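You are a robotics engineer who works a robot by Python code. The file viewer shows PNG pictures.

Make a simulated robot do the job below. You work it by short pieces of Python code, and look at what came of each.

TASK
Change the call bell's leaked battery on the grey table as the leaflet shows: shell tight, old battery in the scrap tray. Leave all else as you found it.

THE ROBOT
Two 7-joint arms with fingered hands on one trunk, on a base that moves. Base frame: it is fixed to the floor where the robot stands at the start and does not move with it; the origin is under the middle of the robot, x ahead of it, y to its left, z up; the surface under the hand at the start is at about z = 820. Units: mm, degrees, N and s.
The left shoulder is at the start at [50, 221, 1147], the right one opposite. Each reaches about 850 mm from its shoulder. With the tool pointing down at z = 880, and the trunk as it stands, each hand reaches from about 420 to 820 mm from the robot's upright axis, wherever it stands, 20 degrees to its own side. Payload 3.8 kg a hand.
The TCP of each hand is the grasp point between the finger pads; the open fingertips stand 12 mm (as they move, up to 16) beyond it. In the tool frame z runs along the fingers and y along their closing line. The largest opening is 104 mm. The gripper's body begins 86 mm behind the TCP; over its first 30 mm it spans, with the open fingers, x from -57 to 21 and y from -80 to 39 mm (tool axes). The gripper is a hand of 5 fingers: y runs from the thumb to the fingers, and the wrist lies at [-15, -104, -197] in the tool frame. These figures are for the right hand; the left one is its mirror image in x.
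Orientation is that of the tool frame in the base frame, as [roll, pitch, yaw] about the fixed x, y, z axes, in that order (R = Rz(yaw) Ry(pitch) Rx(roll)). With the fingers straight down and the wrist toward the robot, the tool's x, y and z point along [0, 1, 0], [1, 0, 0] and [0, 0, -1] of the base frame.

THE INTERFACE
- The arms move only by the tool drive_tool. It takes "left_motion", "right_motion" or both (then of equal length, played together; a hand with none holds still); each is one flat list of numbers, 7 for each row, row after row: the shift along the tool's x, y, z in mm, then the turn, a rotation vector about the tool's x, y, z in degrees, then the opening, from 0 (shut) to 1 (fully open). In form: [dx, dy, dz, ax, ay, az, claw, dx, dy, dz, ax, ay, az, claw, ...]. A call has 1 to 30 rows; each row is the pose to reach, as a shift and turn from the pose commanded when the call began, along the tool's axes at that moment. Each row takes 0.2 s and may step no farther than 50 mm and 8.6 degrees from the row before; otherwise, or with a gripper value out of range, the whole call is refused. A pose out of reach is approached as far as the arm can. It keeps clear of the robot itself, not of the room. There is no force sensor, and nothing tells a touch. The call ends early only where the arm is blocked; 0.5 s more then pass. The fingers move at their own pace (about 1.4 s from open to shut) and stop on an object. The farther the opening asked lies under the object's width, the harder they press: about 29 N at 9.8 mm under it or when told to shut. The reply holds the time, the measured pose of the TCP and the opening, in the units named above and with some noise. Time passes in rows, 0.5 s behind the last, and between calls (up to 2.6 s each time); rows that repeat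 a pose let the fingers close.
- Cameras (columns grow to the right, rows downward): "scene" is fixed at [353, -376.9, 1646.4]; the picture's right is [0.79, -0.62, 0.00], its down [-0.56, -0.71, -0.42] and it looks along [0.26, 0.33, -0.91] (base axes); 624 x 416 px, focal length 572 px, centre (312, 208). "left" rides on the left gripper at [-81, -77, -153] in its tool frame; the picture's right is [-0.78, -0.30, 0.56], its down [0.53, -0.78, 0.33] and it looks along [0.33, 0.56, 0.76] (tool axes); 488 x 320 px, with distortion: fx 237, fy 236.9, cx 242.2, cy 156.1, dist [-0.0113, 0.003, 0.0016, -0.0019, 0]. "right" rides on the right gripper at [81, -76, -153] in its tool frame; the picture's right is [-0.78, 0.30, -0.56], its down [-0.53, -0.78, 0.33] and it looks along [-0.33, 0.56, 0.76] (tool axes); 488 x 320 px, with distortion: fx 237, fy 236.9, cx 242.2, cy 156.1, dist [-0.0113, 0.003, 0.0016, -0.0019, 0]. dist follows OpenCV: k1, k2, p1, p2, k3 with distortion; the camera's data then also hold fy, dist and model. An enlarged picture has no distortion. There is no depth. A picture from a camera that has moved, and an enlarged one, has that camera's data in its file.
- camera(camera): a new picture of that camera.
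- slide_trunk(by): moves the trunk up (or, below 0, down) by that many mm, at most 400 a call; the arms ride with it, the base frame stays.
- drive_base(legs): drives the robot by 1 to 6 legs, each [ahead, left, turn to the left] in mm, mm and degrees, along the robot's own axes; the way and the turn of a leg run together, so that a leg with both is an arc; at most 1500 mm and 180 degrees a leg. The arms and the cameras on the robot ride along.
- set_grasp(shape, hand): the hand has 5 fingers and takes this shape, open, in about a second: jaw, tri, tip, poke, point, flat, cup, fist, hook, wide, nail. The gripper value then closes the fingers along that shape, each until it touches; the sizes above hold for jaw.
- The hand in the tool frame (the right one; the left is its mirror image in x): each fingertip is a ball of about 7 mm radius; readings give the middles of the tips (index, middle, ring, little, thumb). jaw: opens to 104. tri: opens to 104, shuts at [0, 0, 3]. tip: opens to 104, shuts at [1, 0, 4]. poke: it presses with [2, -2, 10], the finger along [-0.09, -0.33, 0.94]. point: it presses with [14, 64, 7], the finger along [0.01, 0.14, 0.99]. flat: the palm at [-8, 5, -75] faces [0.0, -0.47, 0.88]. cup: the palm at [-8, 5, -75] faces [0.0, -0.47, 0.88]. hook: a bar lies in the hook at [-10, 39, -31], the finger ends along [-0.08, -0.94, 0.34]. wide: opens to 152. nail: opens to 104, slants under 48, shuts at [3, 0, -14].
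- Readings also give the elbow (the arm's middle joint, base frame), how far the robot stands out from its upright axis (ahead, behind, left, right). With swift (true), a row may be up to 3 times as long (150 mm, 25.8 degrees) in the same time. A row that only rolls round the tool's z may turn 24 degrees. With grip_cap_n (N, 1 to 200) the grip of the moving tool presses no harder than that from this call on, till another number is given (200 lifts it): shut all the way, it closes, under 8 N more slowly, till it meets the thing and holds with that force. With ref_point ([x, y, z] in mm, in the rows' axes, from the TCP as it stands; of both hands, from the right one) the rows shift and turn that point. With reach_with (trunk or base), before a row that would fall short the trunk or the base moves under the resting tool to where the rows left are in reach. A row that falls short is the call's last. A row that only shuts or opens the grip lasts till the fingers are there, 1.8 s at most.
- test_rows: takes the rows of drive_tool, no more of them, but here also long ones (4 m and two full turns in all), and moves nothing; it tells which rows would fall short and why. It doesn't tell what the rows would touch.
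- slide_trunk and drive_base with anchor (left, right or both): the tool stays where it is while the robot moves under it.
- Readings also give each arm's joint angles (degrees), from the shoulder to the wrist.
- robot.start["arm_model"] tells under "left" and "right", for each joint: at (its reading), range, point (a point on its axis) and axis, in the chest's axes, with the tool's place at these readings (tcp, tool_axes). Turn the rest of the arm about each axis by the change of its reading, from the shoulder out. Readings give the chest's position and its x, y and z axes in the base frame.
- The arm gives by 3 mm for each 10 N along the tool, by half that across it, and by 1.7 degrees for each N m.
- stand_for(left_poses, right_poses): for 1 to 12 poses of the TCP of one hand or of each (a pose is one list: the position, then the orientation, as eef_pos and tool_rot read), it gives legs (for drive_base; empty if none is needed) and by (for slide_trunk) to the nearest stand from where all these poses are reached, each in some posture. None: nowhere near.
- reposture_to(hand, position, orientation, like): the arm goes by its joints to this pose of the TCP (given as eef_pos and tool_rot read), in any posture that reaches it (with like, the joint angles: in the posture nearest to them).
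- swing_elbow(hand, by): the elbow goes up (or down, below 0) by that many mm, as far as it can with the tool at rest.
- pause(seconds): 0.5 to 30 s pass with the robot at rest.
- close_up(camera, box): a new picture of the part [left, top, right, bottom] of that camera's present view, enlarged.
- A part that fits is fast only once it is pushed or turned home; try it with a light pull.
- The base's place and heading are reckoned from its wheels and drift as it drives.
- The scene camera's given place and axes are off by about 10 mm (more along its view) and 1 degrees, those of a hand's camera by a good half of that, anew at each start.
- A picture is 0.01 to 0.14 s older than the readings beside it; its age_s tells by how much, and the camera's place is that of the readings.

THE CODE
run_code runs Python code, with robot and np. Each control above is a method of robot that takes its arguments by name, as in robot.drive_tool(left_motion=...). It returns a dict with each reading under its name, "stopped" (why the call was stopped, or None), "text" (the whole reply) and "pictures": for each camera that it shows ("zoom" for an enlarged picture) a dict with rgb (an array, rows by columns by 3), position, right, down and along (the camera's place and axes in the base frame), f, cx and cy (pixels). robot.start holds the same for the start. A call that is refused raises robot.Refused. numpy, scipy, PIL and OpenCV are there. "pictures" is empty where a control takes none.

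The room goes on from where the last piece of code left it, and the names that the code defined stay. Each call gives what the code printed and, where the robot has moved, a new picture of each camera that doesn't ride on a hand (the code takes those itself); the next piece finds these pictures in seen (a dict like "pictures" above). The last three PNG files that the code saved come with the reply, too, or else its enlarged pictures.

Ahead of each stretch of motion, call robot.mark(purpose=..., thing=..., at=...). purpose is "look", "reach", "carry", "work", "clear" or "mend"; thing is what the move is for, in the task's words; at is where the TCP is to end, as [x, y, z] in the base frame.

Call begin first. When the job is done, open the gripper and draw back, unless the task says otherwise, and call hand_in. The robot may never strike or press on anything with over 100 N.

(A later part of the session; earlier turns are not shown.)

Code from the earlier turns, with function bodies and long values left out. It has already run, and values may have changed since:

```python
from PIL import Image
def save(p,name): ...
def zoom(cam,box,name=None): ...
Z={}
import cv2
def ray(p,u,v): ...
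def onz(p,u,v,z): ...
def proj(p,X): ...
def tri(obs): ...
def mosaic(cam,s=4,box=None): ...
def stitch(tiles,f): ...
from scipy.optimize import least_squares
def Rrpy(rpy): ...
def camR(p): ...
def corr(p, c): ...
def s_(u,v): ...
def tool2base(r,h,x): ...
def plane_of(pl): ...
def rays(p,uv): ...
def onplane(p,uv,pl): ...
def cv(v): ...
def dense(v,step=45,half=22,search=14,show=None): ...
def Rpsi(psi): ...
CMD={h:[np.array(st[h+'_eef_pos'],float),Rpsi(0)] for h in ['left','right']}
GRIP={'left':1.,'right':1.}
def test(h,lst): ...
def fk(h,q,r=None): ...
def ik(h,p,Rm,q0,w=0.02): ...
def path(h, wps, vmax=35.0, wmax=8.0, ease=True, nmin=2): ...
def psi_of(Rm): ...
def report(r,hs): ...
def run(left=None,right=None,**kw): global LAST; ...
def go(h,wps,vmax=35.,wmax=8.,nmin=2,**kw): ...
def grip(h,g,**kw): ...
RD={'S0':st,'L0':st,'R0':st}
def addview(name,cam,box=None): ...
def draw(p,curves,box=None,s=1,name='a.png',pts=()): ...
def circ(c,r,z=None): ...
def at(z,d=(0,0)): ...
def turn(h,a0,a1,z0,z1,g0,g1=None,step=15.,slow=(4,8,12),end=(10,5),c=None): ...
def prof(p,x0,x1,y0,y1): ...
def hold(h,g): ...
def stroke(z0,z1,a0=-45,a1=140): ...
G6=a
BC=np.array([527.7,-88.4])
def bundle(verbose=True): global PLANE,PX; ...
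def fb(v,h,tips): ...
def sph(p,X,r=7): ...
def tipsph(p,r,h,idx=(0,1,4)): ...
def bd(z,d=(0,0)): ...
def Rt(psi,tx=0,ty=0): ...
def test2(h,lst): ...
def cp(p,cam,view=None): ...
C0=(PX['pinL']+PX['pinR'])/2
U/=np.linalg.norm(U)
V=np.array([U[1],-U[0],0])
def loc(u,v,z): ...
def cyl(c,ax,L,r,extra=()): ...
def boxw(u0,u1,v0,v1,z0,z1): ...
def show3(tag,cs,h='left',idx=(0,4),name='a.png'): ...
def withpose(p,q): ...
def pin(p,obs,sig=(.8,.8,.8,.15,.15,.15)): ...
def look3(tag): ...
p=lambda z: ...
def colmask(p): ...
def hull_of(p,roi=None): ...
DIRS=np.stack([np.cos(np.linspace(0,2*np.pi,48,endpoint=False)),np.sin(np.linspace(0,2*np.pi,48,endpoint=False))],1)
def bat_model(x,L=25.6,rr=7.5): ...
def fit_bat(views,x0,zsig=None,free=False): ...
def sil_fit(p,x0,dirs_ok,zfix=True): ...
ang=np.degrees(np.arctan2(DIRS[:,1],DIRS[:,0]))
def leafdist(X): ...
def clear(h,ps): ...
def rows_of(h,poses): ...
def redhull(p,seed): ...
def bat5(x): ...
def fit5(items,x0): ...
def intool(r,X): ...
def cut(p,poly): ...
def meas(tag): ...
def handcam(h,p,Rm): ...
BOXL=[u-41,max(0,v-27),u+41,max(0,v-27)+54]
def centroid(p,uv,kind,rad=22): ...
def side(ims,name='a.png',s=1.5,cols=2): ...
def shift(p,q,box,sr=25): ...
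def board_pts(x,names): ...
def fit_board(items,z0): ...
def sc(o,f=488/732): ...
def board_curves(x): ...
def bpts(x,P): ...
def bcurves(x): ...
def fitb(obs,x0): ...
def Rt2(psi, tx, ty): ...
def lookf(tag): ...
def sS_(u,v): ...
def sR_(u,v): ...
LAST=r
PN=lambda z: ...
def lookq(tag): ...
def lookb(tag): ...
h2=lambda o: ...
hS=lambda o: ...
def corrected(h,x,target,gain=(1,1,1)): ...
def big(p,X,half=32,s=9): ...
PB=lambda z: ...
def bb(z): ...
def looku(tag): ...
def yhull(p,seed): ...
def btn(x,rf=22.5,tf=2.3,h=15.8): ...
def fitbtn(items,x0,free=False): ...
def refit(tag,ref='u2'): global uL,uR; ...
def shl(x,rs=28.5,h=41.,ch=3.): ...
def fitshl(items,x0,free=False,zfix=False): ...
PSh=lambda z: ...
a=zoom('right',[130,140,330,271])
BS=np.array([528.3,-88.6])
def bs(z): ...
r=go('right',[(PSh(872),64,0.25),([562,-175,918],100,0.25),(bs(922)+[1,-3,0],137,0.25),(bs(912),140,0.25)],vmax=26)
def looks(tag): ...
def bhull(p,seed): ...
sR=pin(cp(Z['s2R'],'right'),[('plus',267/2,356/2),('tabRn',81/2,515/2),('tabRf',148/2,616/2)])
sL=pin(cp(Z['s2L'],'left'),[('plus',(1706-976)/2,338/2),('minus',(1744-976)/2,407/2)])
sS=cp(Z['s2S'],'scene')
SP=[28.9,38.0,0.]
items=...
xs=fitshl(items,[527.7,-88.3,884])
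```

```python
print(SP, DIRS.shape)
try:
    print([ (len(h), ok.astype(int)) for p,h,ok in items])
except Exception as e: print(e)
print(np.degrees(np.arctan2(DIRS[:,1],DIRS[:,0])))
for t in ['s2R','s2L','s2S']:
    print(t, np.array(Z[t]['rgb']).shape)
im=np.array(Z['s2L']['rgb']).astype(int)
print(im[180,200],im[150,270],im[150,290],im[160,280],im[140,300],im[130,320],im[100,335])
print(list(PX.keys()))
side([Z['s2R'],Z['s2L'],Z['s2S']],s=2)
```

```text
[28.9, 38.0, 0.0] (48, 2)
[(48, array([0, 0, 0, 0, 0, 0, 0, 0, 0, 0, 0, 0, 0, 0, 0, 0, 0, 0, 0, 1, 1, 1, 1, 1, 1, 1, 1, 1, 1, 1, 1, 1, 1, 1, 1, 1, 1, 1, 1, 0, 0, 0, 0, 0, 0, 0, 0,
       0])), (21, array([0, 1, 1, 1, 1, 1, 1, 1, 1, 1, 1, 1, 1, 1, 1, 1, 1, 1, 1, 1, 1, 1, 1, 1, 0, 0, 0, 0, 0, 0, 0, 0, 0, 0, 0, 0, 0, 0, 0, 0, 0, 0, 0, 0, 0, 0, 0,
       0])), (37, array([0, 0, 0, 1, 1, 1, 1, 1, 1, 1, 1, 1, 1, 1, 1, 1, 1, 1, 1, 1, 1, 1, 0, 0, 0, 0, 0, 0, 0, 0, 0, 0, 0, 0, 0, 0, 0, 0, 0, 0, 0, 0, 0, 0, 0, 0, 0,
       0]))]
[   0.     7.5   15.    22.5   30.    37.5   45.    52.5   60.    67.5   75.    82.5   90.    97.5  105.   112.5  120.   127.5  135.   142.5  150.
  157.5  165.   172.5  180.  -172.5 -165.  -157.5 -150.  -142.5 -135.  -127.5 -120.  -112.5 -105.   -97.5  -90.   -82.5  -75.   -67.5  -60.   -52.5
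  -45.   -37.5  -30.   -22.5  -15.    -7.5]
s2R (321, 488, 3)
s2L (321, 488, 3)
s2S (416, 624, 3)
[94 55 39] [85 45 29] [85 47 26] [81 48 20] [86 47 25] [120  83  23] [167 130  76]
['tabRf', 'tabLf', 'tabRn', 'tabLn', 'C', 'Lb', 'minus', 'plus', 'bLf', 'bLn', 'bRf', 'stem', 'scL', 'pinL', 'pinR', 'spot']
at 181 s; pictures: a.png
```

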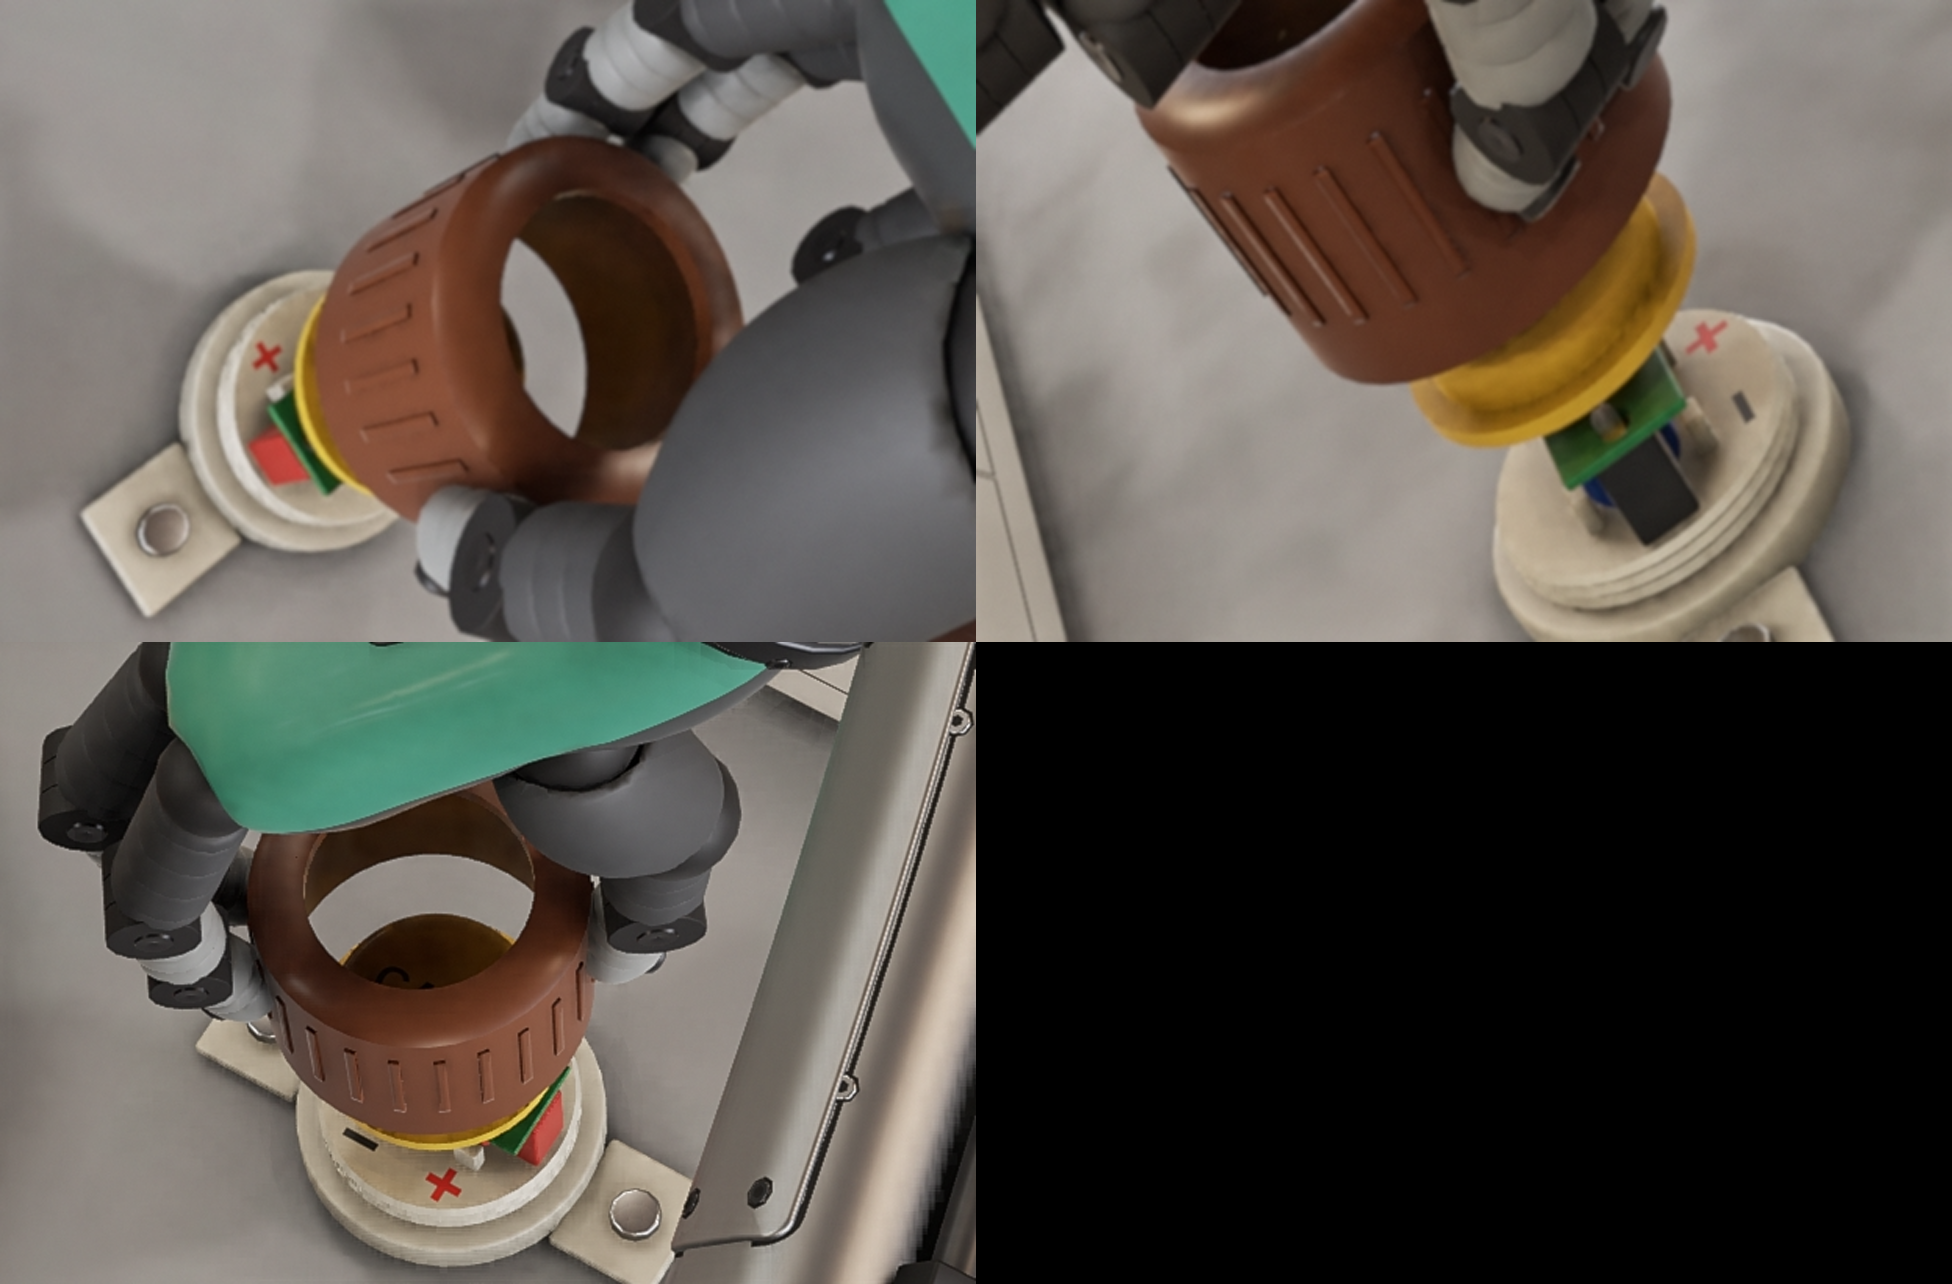

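```python
rimR=np.array([(321,305),(317,335),(318,370),(325,410),(340,445),(360,478),(385,502),(410,518)])/2
rimL=(np.array([(1312,360),(1335,375),(1375,383),(1415,381),(1470,366),(1520,338),(1570,295),(1610,250),(1645,195),(1662,150),(1670,105)])-[976,0])/2
rimS=(np.array([(305,1075),(330,1102),(370,1123),(420,1134),(470,1132),(510,1118),(545,1092),(575,1052),(592,1005)])-[0,642])/[976/624,642/416]
def ringpts(c,r,n=720):
    a=np.linspace(0,2*np.pi,n); return np.array(c)+r*np.c_[np.cos(a),np.sin(a),0*a]
def dcurve(p,X,uv):
    q=proj(p,X); cen=q.mean(0); out=[]
    for w in uv:
        d=np.linalg.norm(q-w,axis=1); i=int(d.argmin()); t=q[min(i+1,len(q)-1)]-q[max(i-1,0)]; nn=np.array([t[1],-t[0]])/np.linalg.norm(t)
        if nn@(q[i]-cen)<0: nn=-nn
        out.append((w-q[i])@nn)
    return np.array(out)
def frim(x,rs=None):
    X=ringpts(x[:3],x[3] if rs is None else rs)
    return np.concatenate([dcurve(sR,X,rimR),dcurve(sL,X,rimL),dcurve(sS,X,rimS)])
for rs in [None,28.9,28.5]:
    s=least_squares(lambda x:frim(x,rs),[527.7,-88.4,884.5]+([28.9] if rs is None else []),loss='soft_l1',diff_step=1e-4)
    print(rs,s.x,'u,v',(s.x[:3]-C0)@U,(s.x[:3]-C0)@V,'rms',np.sqrt(np.mean(s.fun**2)),s.fun.round(1))
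xs=s.x
cur=[ringpts(xs[:3],28.5),ringpts([C0[0],C0[1],836],24.5),ringpts([C0[0],C0[1],862],22.3)]
side([draw(p,cur,s=2,name=None) for p in (sR,sL,sS)],s=2)
```

```text
None [527.3  -87.17 884.71  28.62] u,v 1.1601852850903374 0.0351359680186914 rms 1.4269756392288058 [ 1.  -0.  -1.  -1.  -1.6 -1.  -1.2 -1.1  3.1  0.4 -2.  -1.5  0.4  1.   0.4  0.3  0.2 -0.3  0.3 -3.1 -0.9 -0.5  0.6  2.6  3.   1.8  0.5  0.5]
28.9 [527.23 -87.01 885.13] u,v 1.3361376597164079 0.028709971702496607 rms 1.4792526696296848 [ 0.9  0.  -0.8 -0.8 -1.4 -0.8 -1.1 -1.2  1.9 -0.4 -2.2 -1.5  0.6  1.3  0.7  0.5  0.3 -0.4 -0.2 -4.  -1.6 -0.9  0.5  2.6  3.1  1.9  0.4  0.2]
28.5 [527.32 -87.25 884.54] u,v 1.0831117162803179 0.022932739560429988 rms 1.438088958084679 [ 1.  -0.1 -1.  -1.1 -1.7 -1.  -1.2 -1.1  3.7  0.8 -1.8 -1.5  0.4  0.9  0.3  0.2  0.2 -0.2  0.5 -2.7 -0.7 -0.4  0.6  2.5  3.   1.8  0.5  0.7]
at 181 s; pictures: a.png
```

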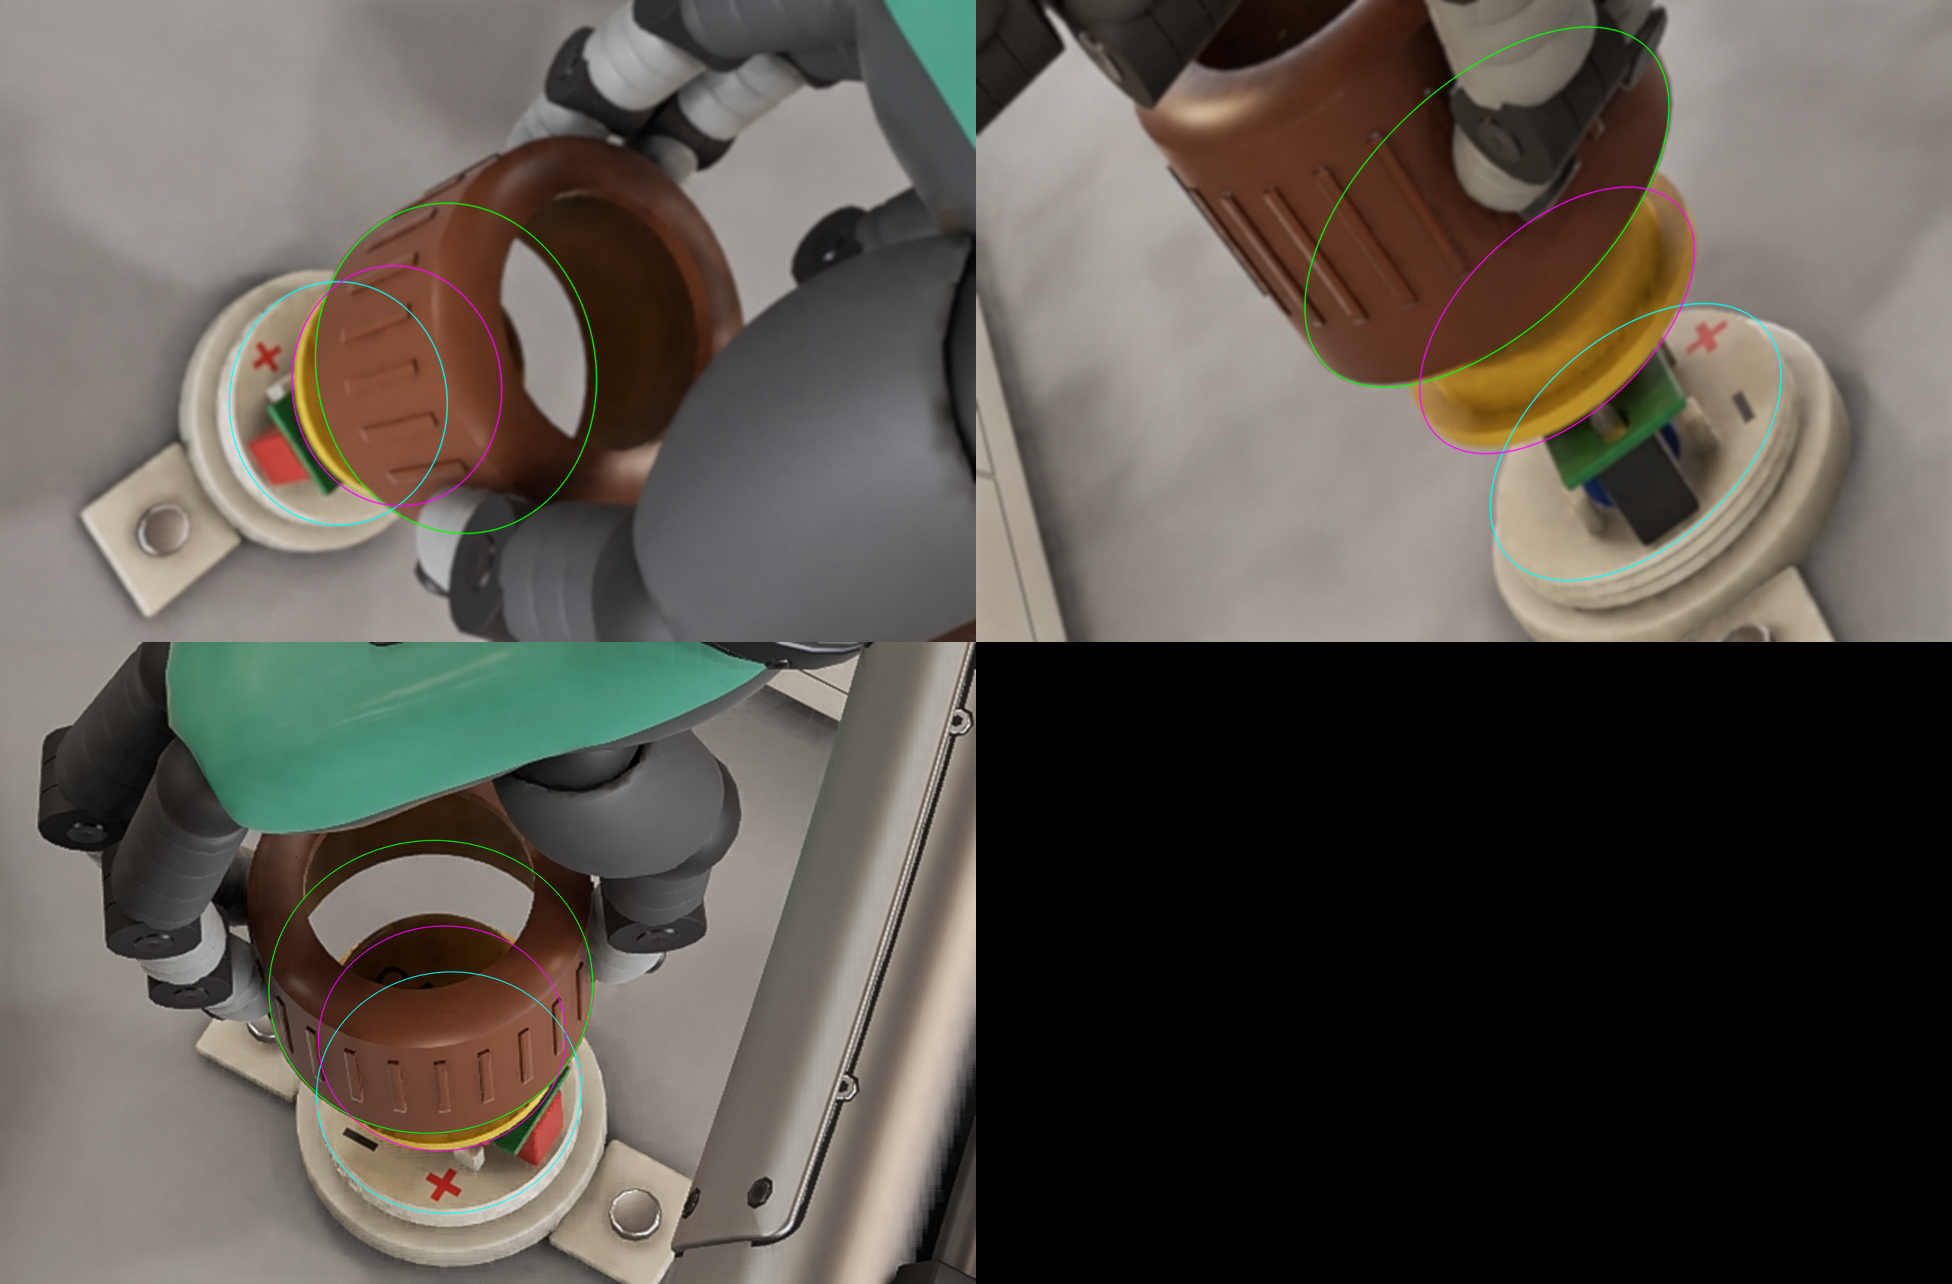

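```python
BS=[528.6,-89.35]
robot.mark(purpose='carry',thing='shell',at=[BS[0],BS[1],872])
run(right=[(bs(z),Rpsi(140),0.25) for z in (909,904,898,892,886,881,876.5,873.5,872)])
looks('s4')
```

```text
right t 182.7 pos [528.  -89.3 872.6] err [-0.6   0.05  0.6 ] psi 140.1 rerr [0.14 0.01 0.1 ] w 43.1 stopped None
at 183 s; pictures: scene, a.png
```

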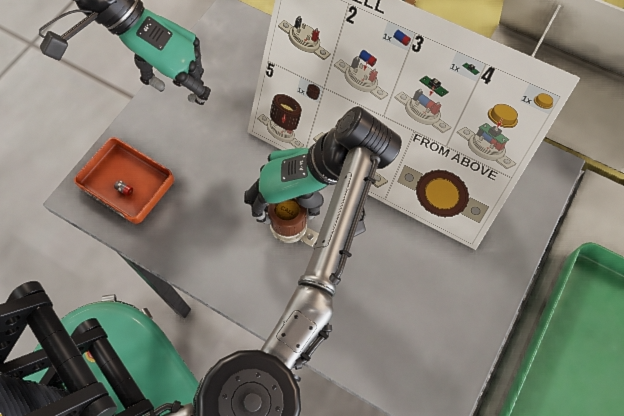

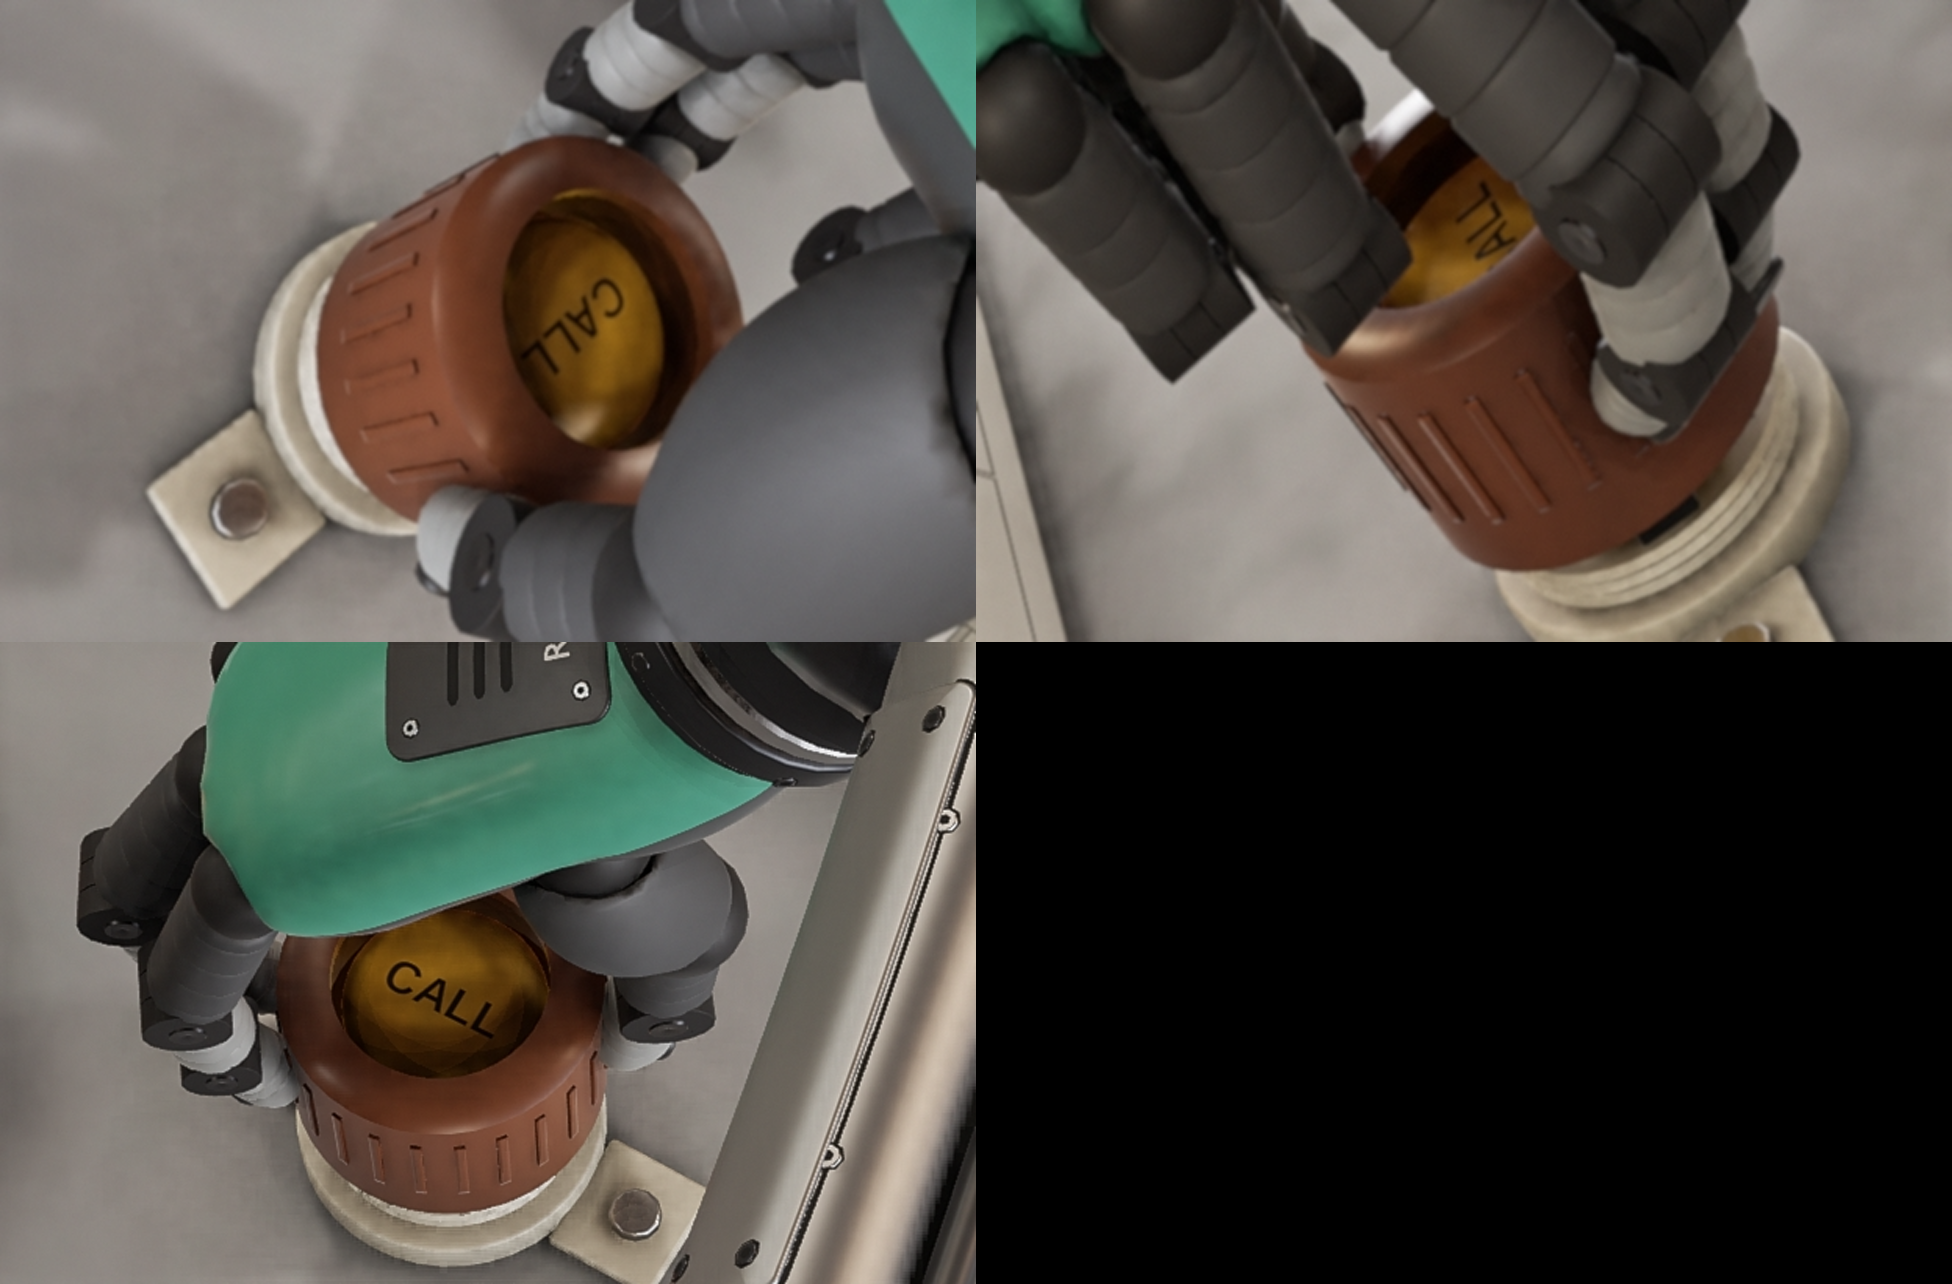

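```python
def withrgb(p,q): 
    d=dict(p); d['rgb']=q['rgb']; return d
L4=withrgb(sL,Z['s4L']); S4=withrgb(sS,Z['s4S'])
print(shift(Z['s2L'],Z['s4L'],[380,250,440,315]))
cur=[ringpts([C0[0],C0[1],844.6],28.5),ringpts([C0[0],C0[1],885.6],19.3),ringpts([C0[0],C0[1],836],25.7)]
a=draw(L4,cur,box=[140,20,460,321],s=3,name=None); b=draw(S4,cur,box=[140,140,440,416],s=3,name=None)
H=max(a.shape[0],b.shape[0]); pad=lambda x:np.pad(x,((0,H-x.shape[0]),(0,0),(0,0)))
Image.fromarray(np.hstack([pad(a),pad(b)])).save('a.png')
```

```text
(array([ 0.18, -0.02], dtype=float32), 0.99)
at 183 s; pictures: a.png
```

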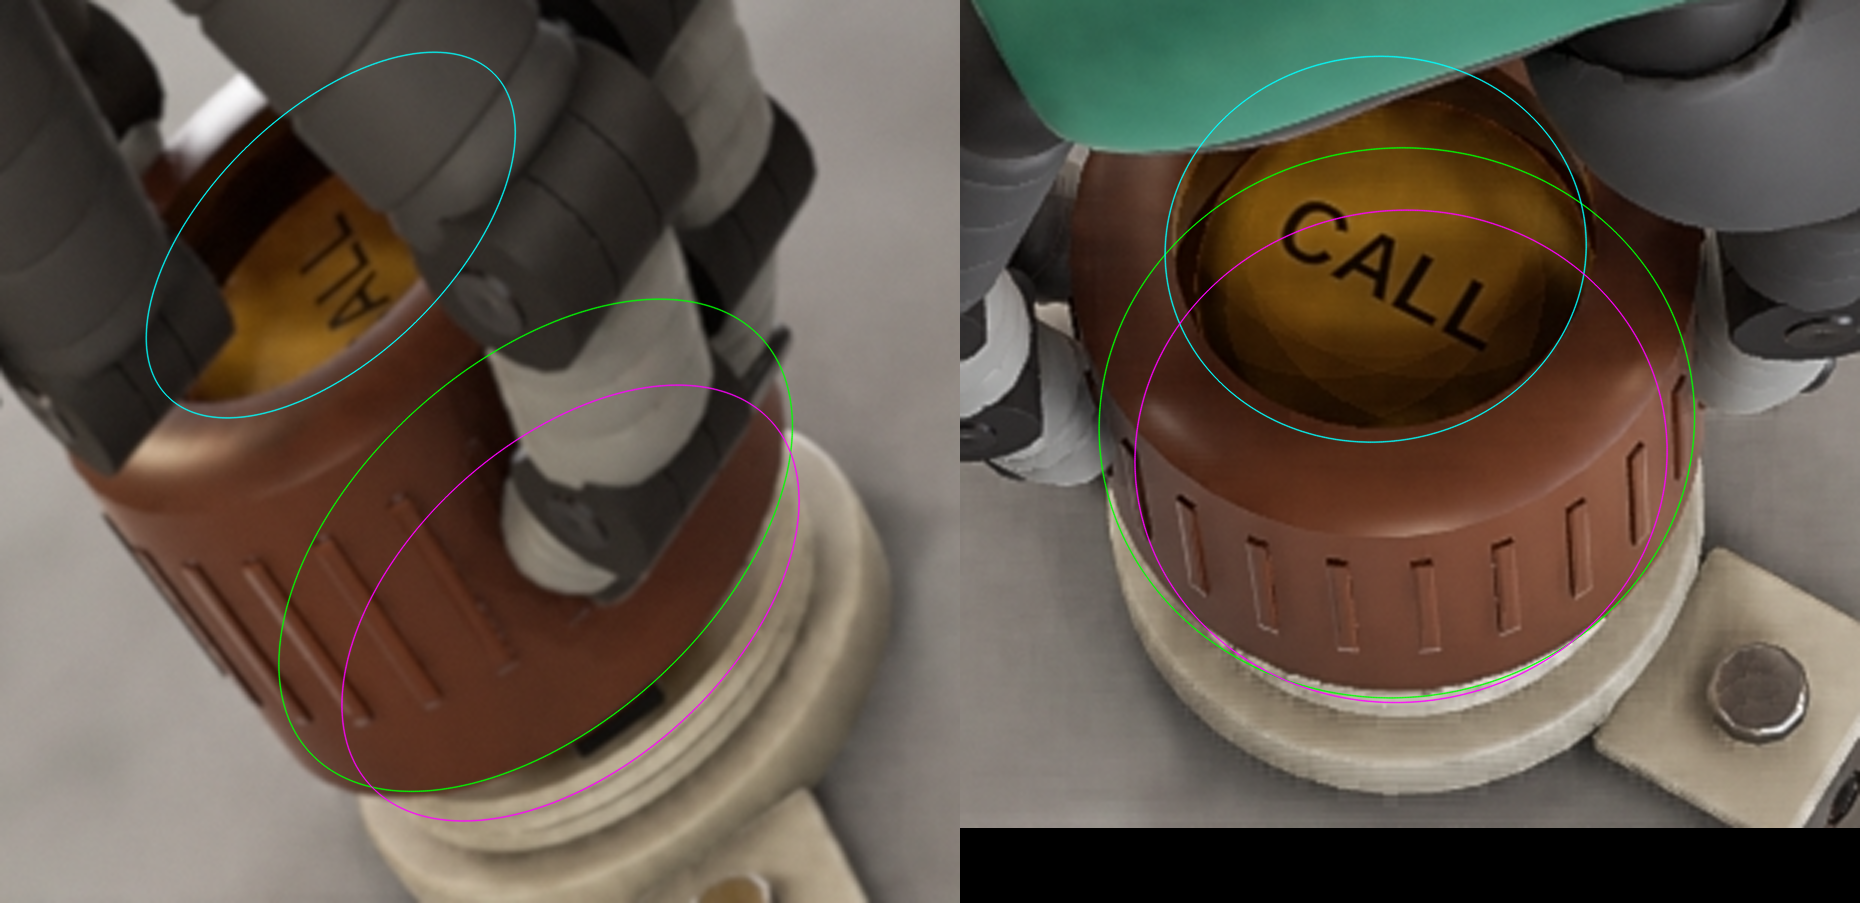

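```python
rimL4=np.array([(300,768),(340,790),(400,797),(480,785),(560,752),(640,695),(710,615),(760,525),(782,450),(781,400)])/3+[140,20]
rimS4=(np.array([(1160,580),(1210,628),(1280,670),(1350,687),(1420,690),(1500,675),(1570,640),(1640,585),(1690,500)])-[960,0])/3+[140,140]
def frim4(x):
    X=ringpts(x[:3],x[3]); return np.concatenate([dcurve(sL,X,rimL4),dcurve(sS,X,rimS4),[(x[3]-28.6)*5]])
s=least_squares(frim4,[527.7,-88.4,844.5,28.6],loss='soft_l1',diff_step=1e-4)
print(s.x,'d',s.x[:2]-C0[:2],'u,v',(s.x[:3]-C0)@U,(s.x[:3]-C0)@V,s.fun.round(1))
# boss rim (top edge) in the same two views for a differential check
cur=[ringpts(s.x[:3],s.x[3]),ringpts([C0[0],C0[1],828.5],28.9),ringpts([C0[0],C0[1],836],25.7),ringpts([C0[0],C0[1],819.6],30.5)]
a=draw(L4,cur,box=[140,20,460,321],s=3,name=None); b=draw(S4,cur,box=[140,140,440,416],s=3,name=None)
a2=draw(sL,cur[1:],box=[140,20,460,321],s=3,name=None); b2=draw(sS,cur[1:],box=[140,140,440,416],s=3,name=None)
Image.fromarray(np.vstack([np.hstack([pad(a),pad(b)]),np.hstack([pad(a2),pad(b2)])])).save('a.png')
```

```text
[528.92 -88.01 844.75  28.83] d [1.24 0.26] u,v -0.19886878841999162 1.248284237177018 [ 0.9  0.1 -0.9 -0.3  0.6  0.8 -0.2 -0.8  0.   0.3  0.3 -0.   0.6 -0.1 -0.1 -0.  -0.7  0.5  0.2  1.2]
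at 183 s; pictures: a.png
```

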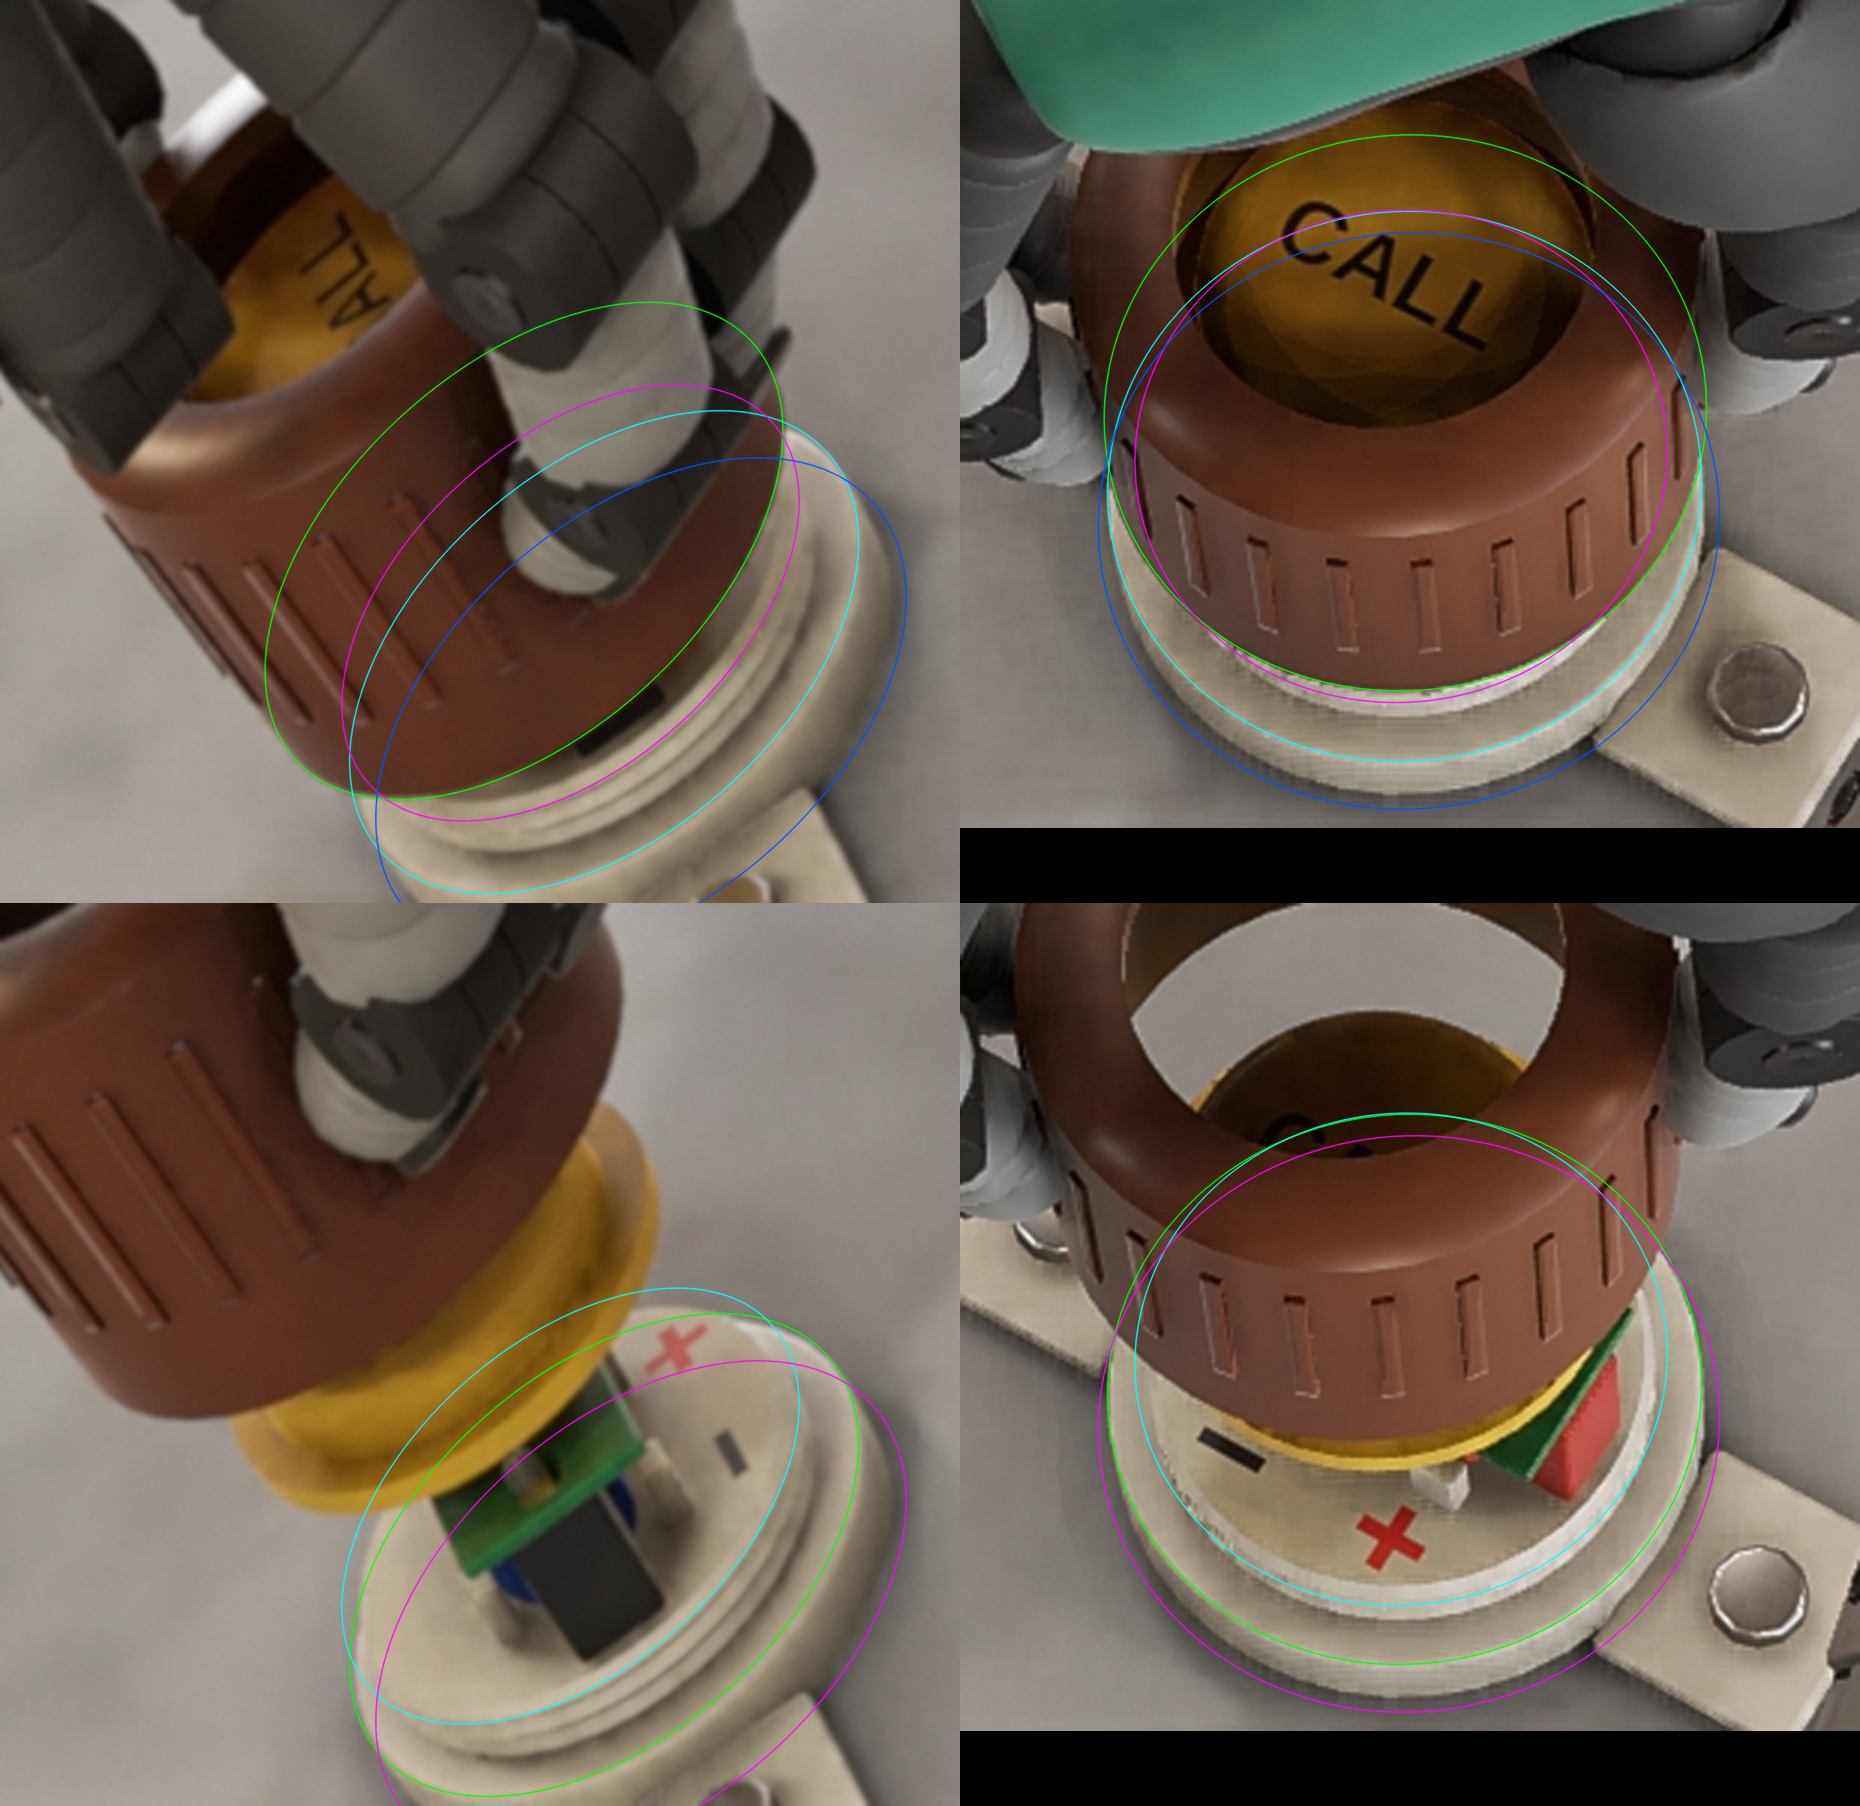

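```python
BS=[527.25,-89.5]
robot.mark(purpose='carry',thing='shell',at=[BS[0],BS[1],861])
run(right=[(bs(z),Rpsi(140),0.25) for z in (871,869,866.5,864,862.3,861)])
looks('s5')
print('shell shift in hand',shift(Z['s4R'],Z['s5R'],[175,110,235,235]))
```

```text
right t 184.2 pos [526.8 -89.6 862.5] err [-0.45 -0.1   1.5 ] psi 140.0 rerr [-0. -0.  0.] w 43.6 stopped None
shell shift in hand (array([0.31, 0.24], dtype=float32), 0.92)
at 184 s; pictures: scene, a.png
```

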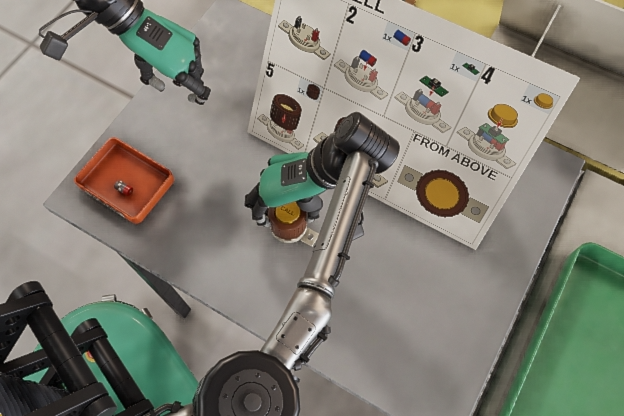

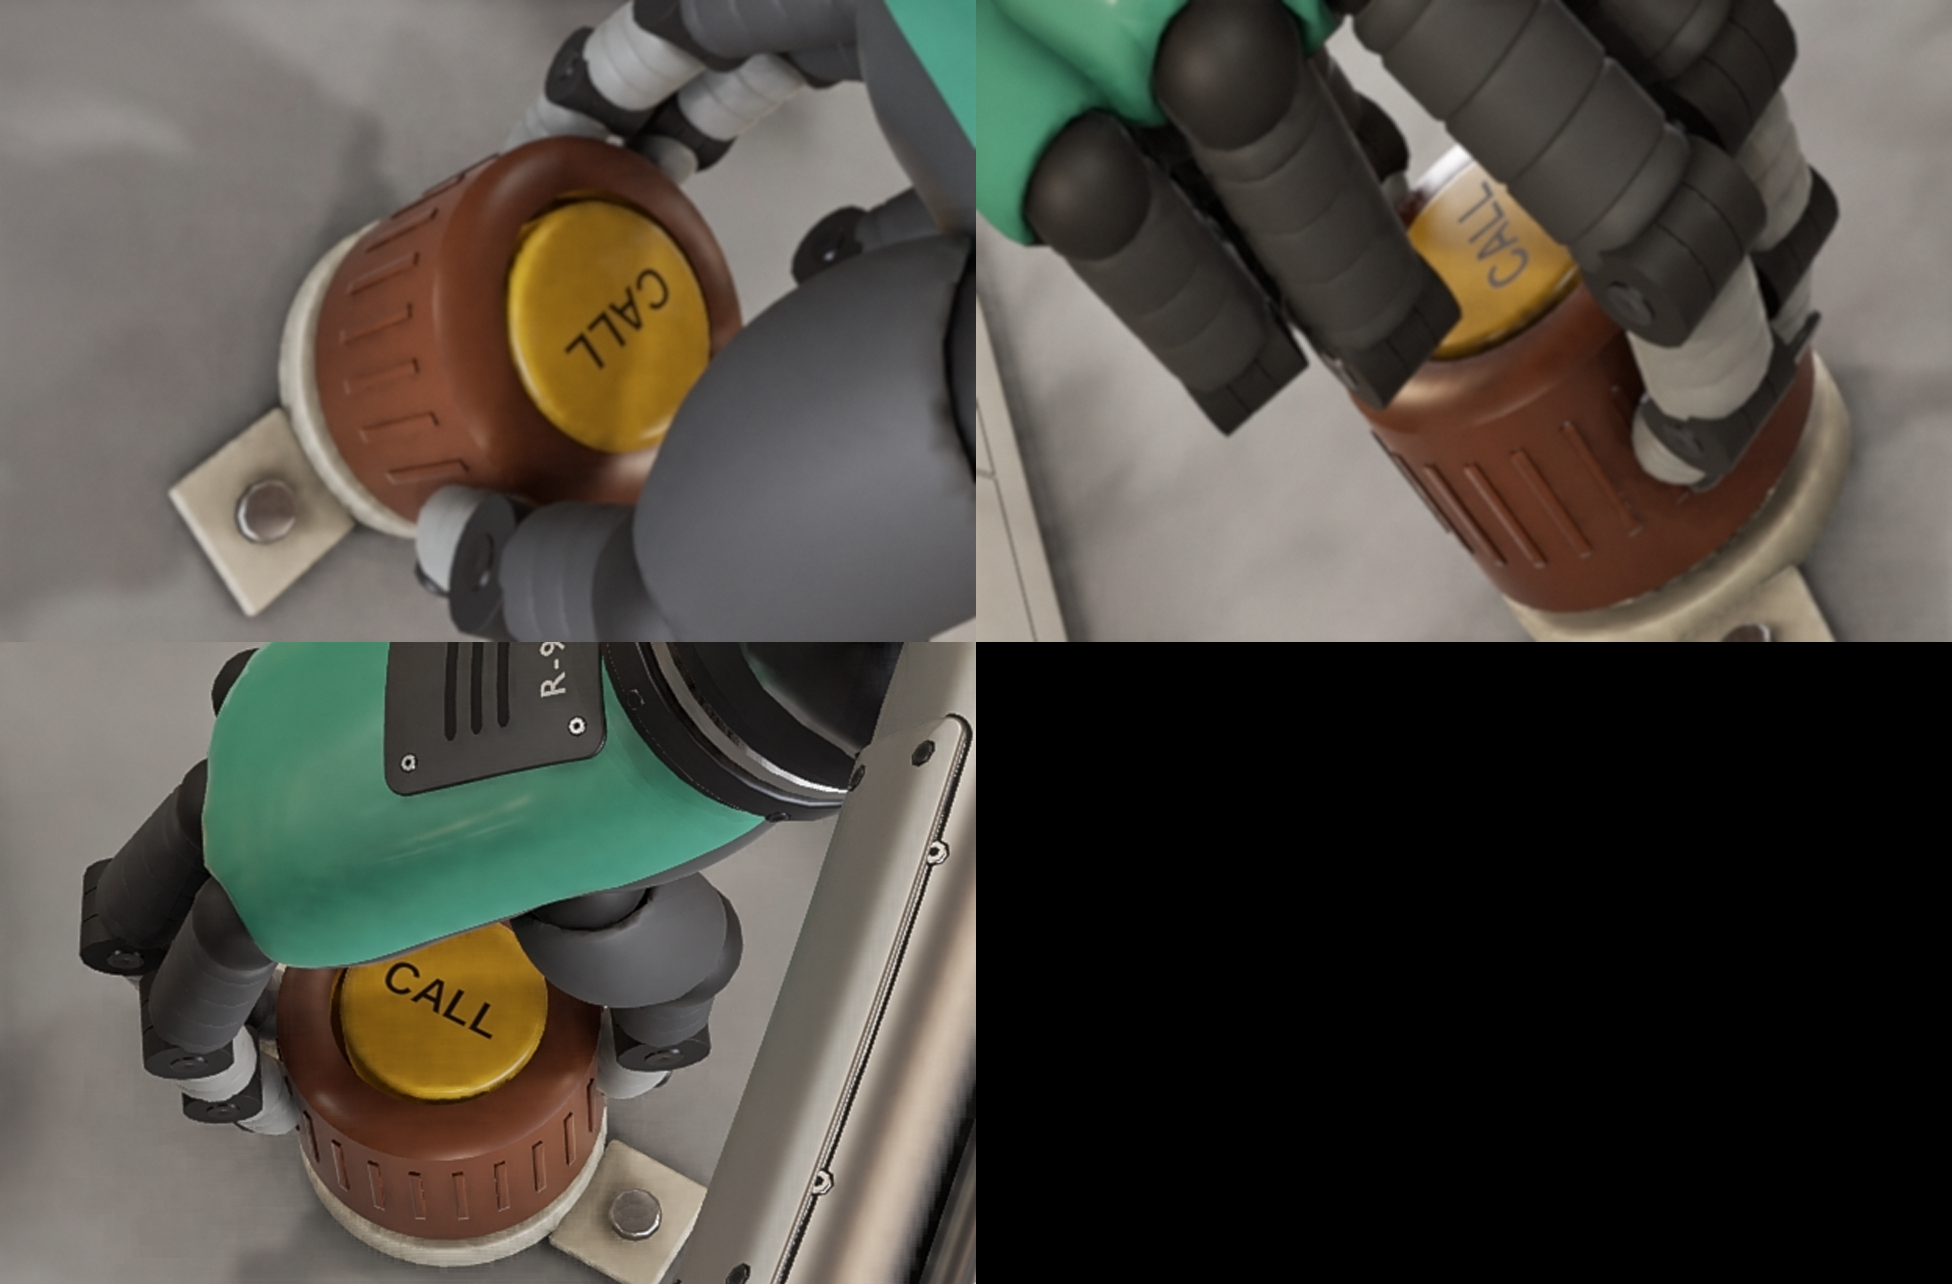

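```python
def edgefit(tag,x0,show=True,angL=(55,175),angS=(160,310)):
    L_=withrgb(sL,Z[tag+'L']); S_=withrgb(sS,Z[tag+'S'])
    x=np.array(x0,float)
    for it in range(3):
        obs=[]
        for p,(a0,a1) in [(L_,angL),(S_,angS)]:
            im=cv2.GaussianBlur(np.array(p['rgb']).astype(np.float32),(0,0),.7); lg=im[...,1]
            a=np.radians(np.linspace(a0,a1,25)); X=x[:3]+28.8*np.c_[np.cos(a),np.sin(a),0*a]
            q=proj(p,X); t=np.gradient(q,axis=0); nn=np.c_[t[:,1],-t[:,0]]; nn/=np.linalg.norm(nn,axis=1)[:,None]
            cen=proj(p,x[:3])[0]; nn*=np.sign(((q-cen)*nn).sum(1))[:,None]
            pts=[]
            for qi,ni in zip(q,nn):
                s_=np.linspace(-7,7,57); w=qi+s_[:,None]*ni-.5
                v=cv2.remap(lg,w[:,0].astype(np.float32)[None],w[:,1].astype(np.float32)[None],cv2.INTER_LINEAR)[0]
                d=np.gradient(v); i=int(d.argmax())
                if d[i]>1.5 and 1<i<55: pts.append(qi+s_[i]*ni)
            obs.append(np.array(pts))
        f=lambda y:np.concatenate([dcurve(L_,ringpts(y,28.8),obs[0]),dcurve(S_,ringpts(y,28.8),obs[1])])
        s=least_squares(f,x,loss='soft_l1',diff_step=1e-4); x=s.x
    print(tag,'rim',x,'d',x[:2]-C0[:2],'n',[len(o) for o in obs],'med',np.median(abs(s.fun)).round(2))
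    if show:
        cur=[ringpts(x,28.8)]
        a=draw(L_,cur,box=[140,20,460,321],s=3,name=None); b=draw(S_,cur,box=[140,140,440,416],s=3,name=None)
        Image.fromarray(np.hstack([pad(a),pad(b)])).save('b.png')
    return x
edgefit('s4',[528.9,-88,844.7],show=False)
edgefit('s5',[527.5,-88.3,834.5])
```

```text
s4 rim [528.74 -87.9  844.67] d [1.05 0.37] n [18, 25] med 0.27
s5 rim [527.56 -88.65 833.75] d [-0.13 -0.38] n [22, 24] med 0.64
at 184 s; pictures: b.png
```

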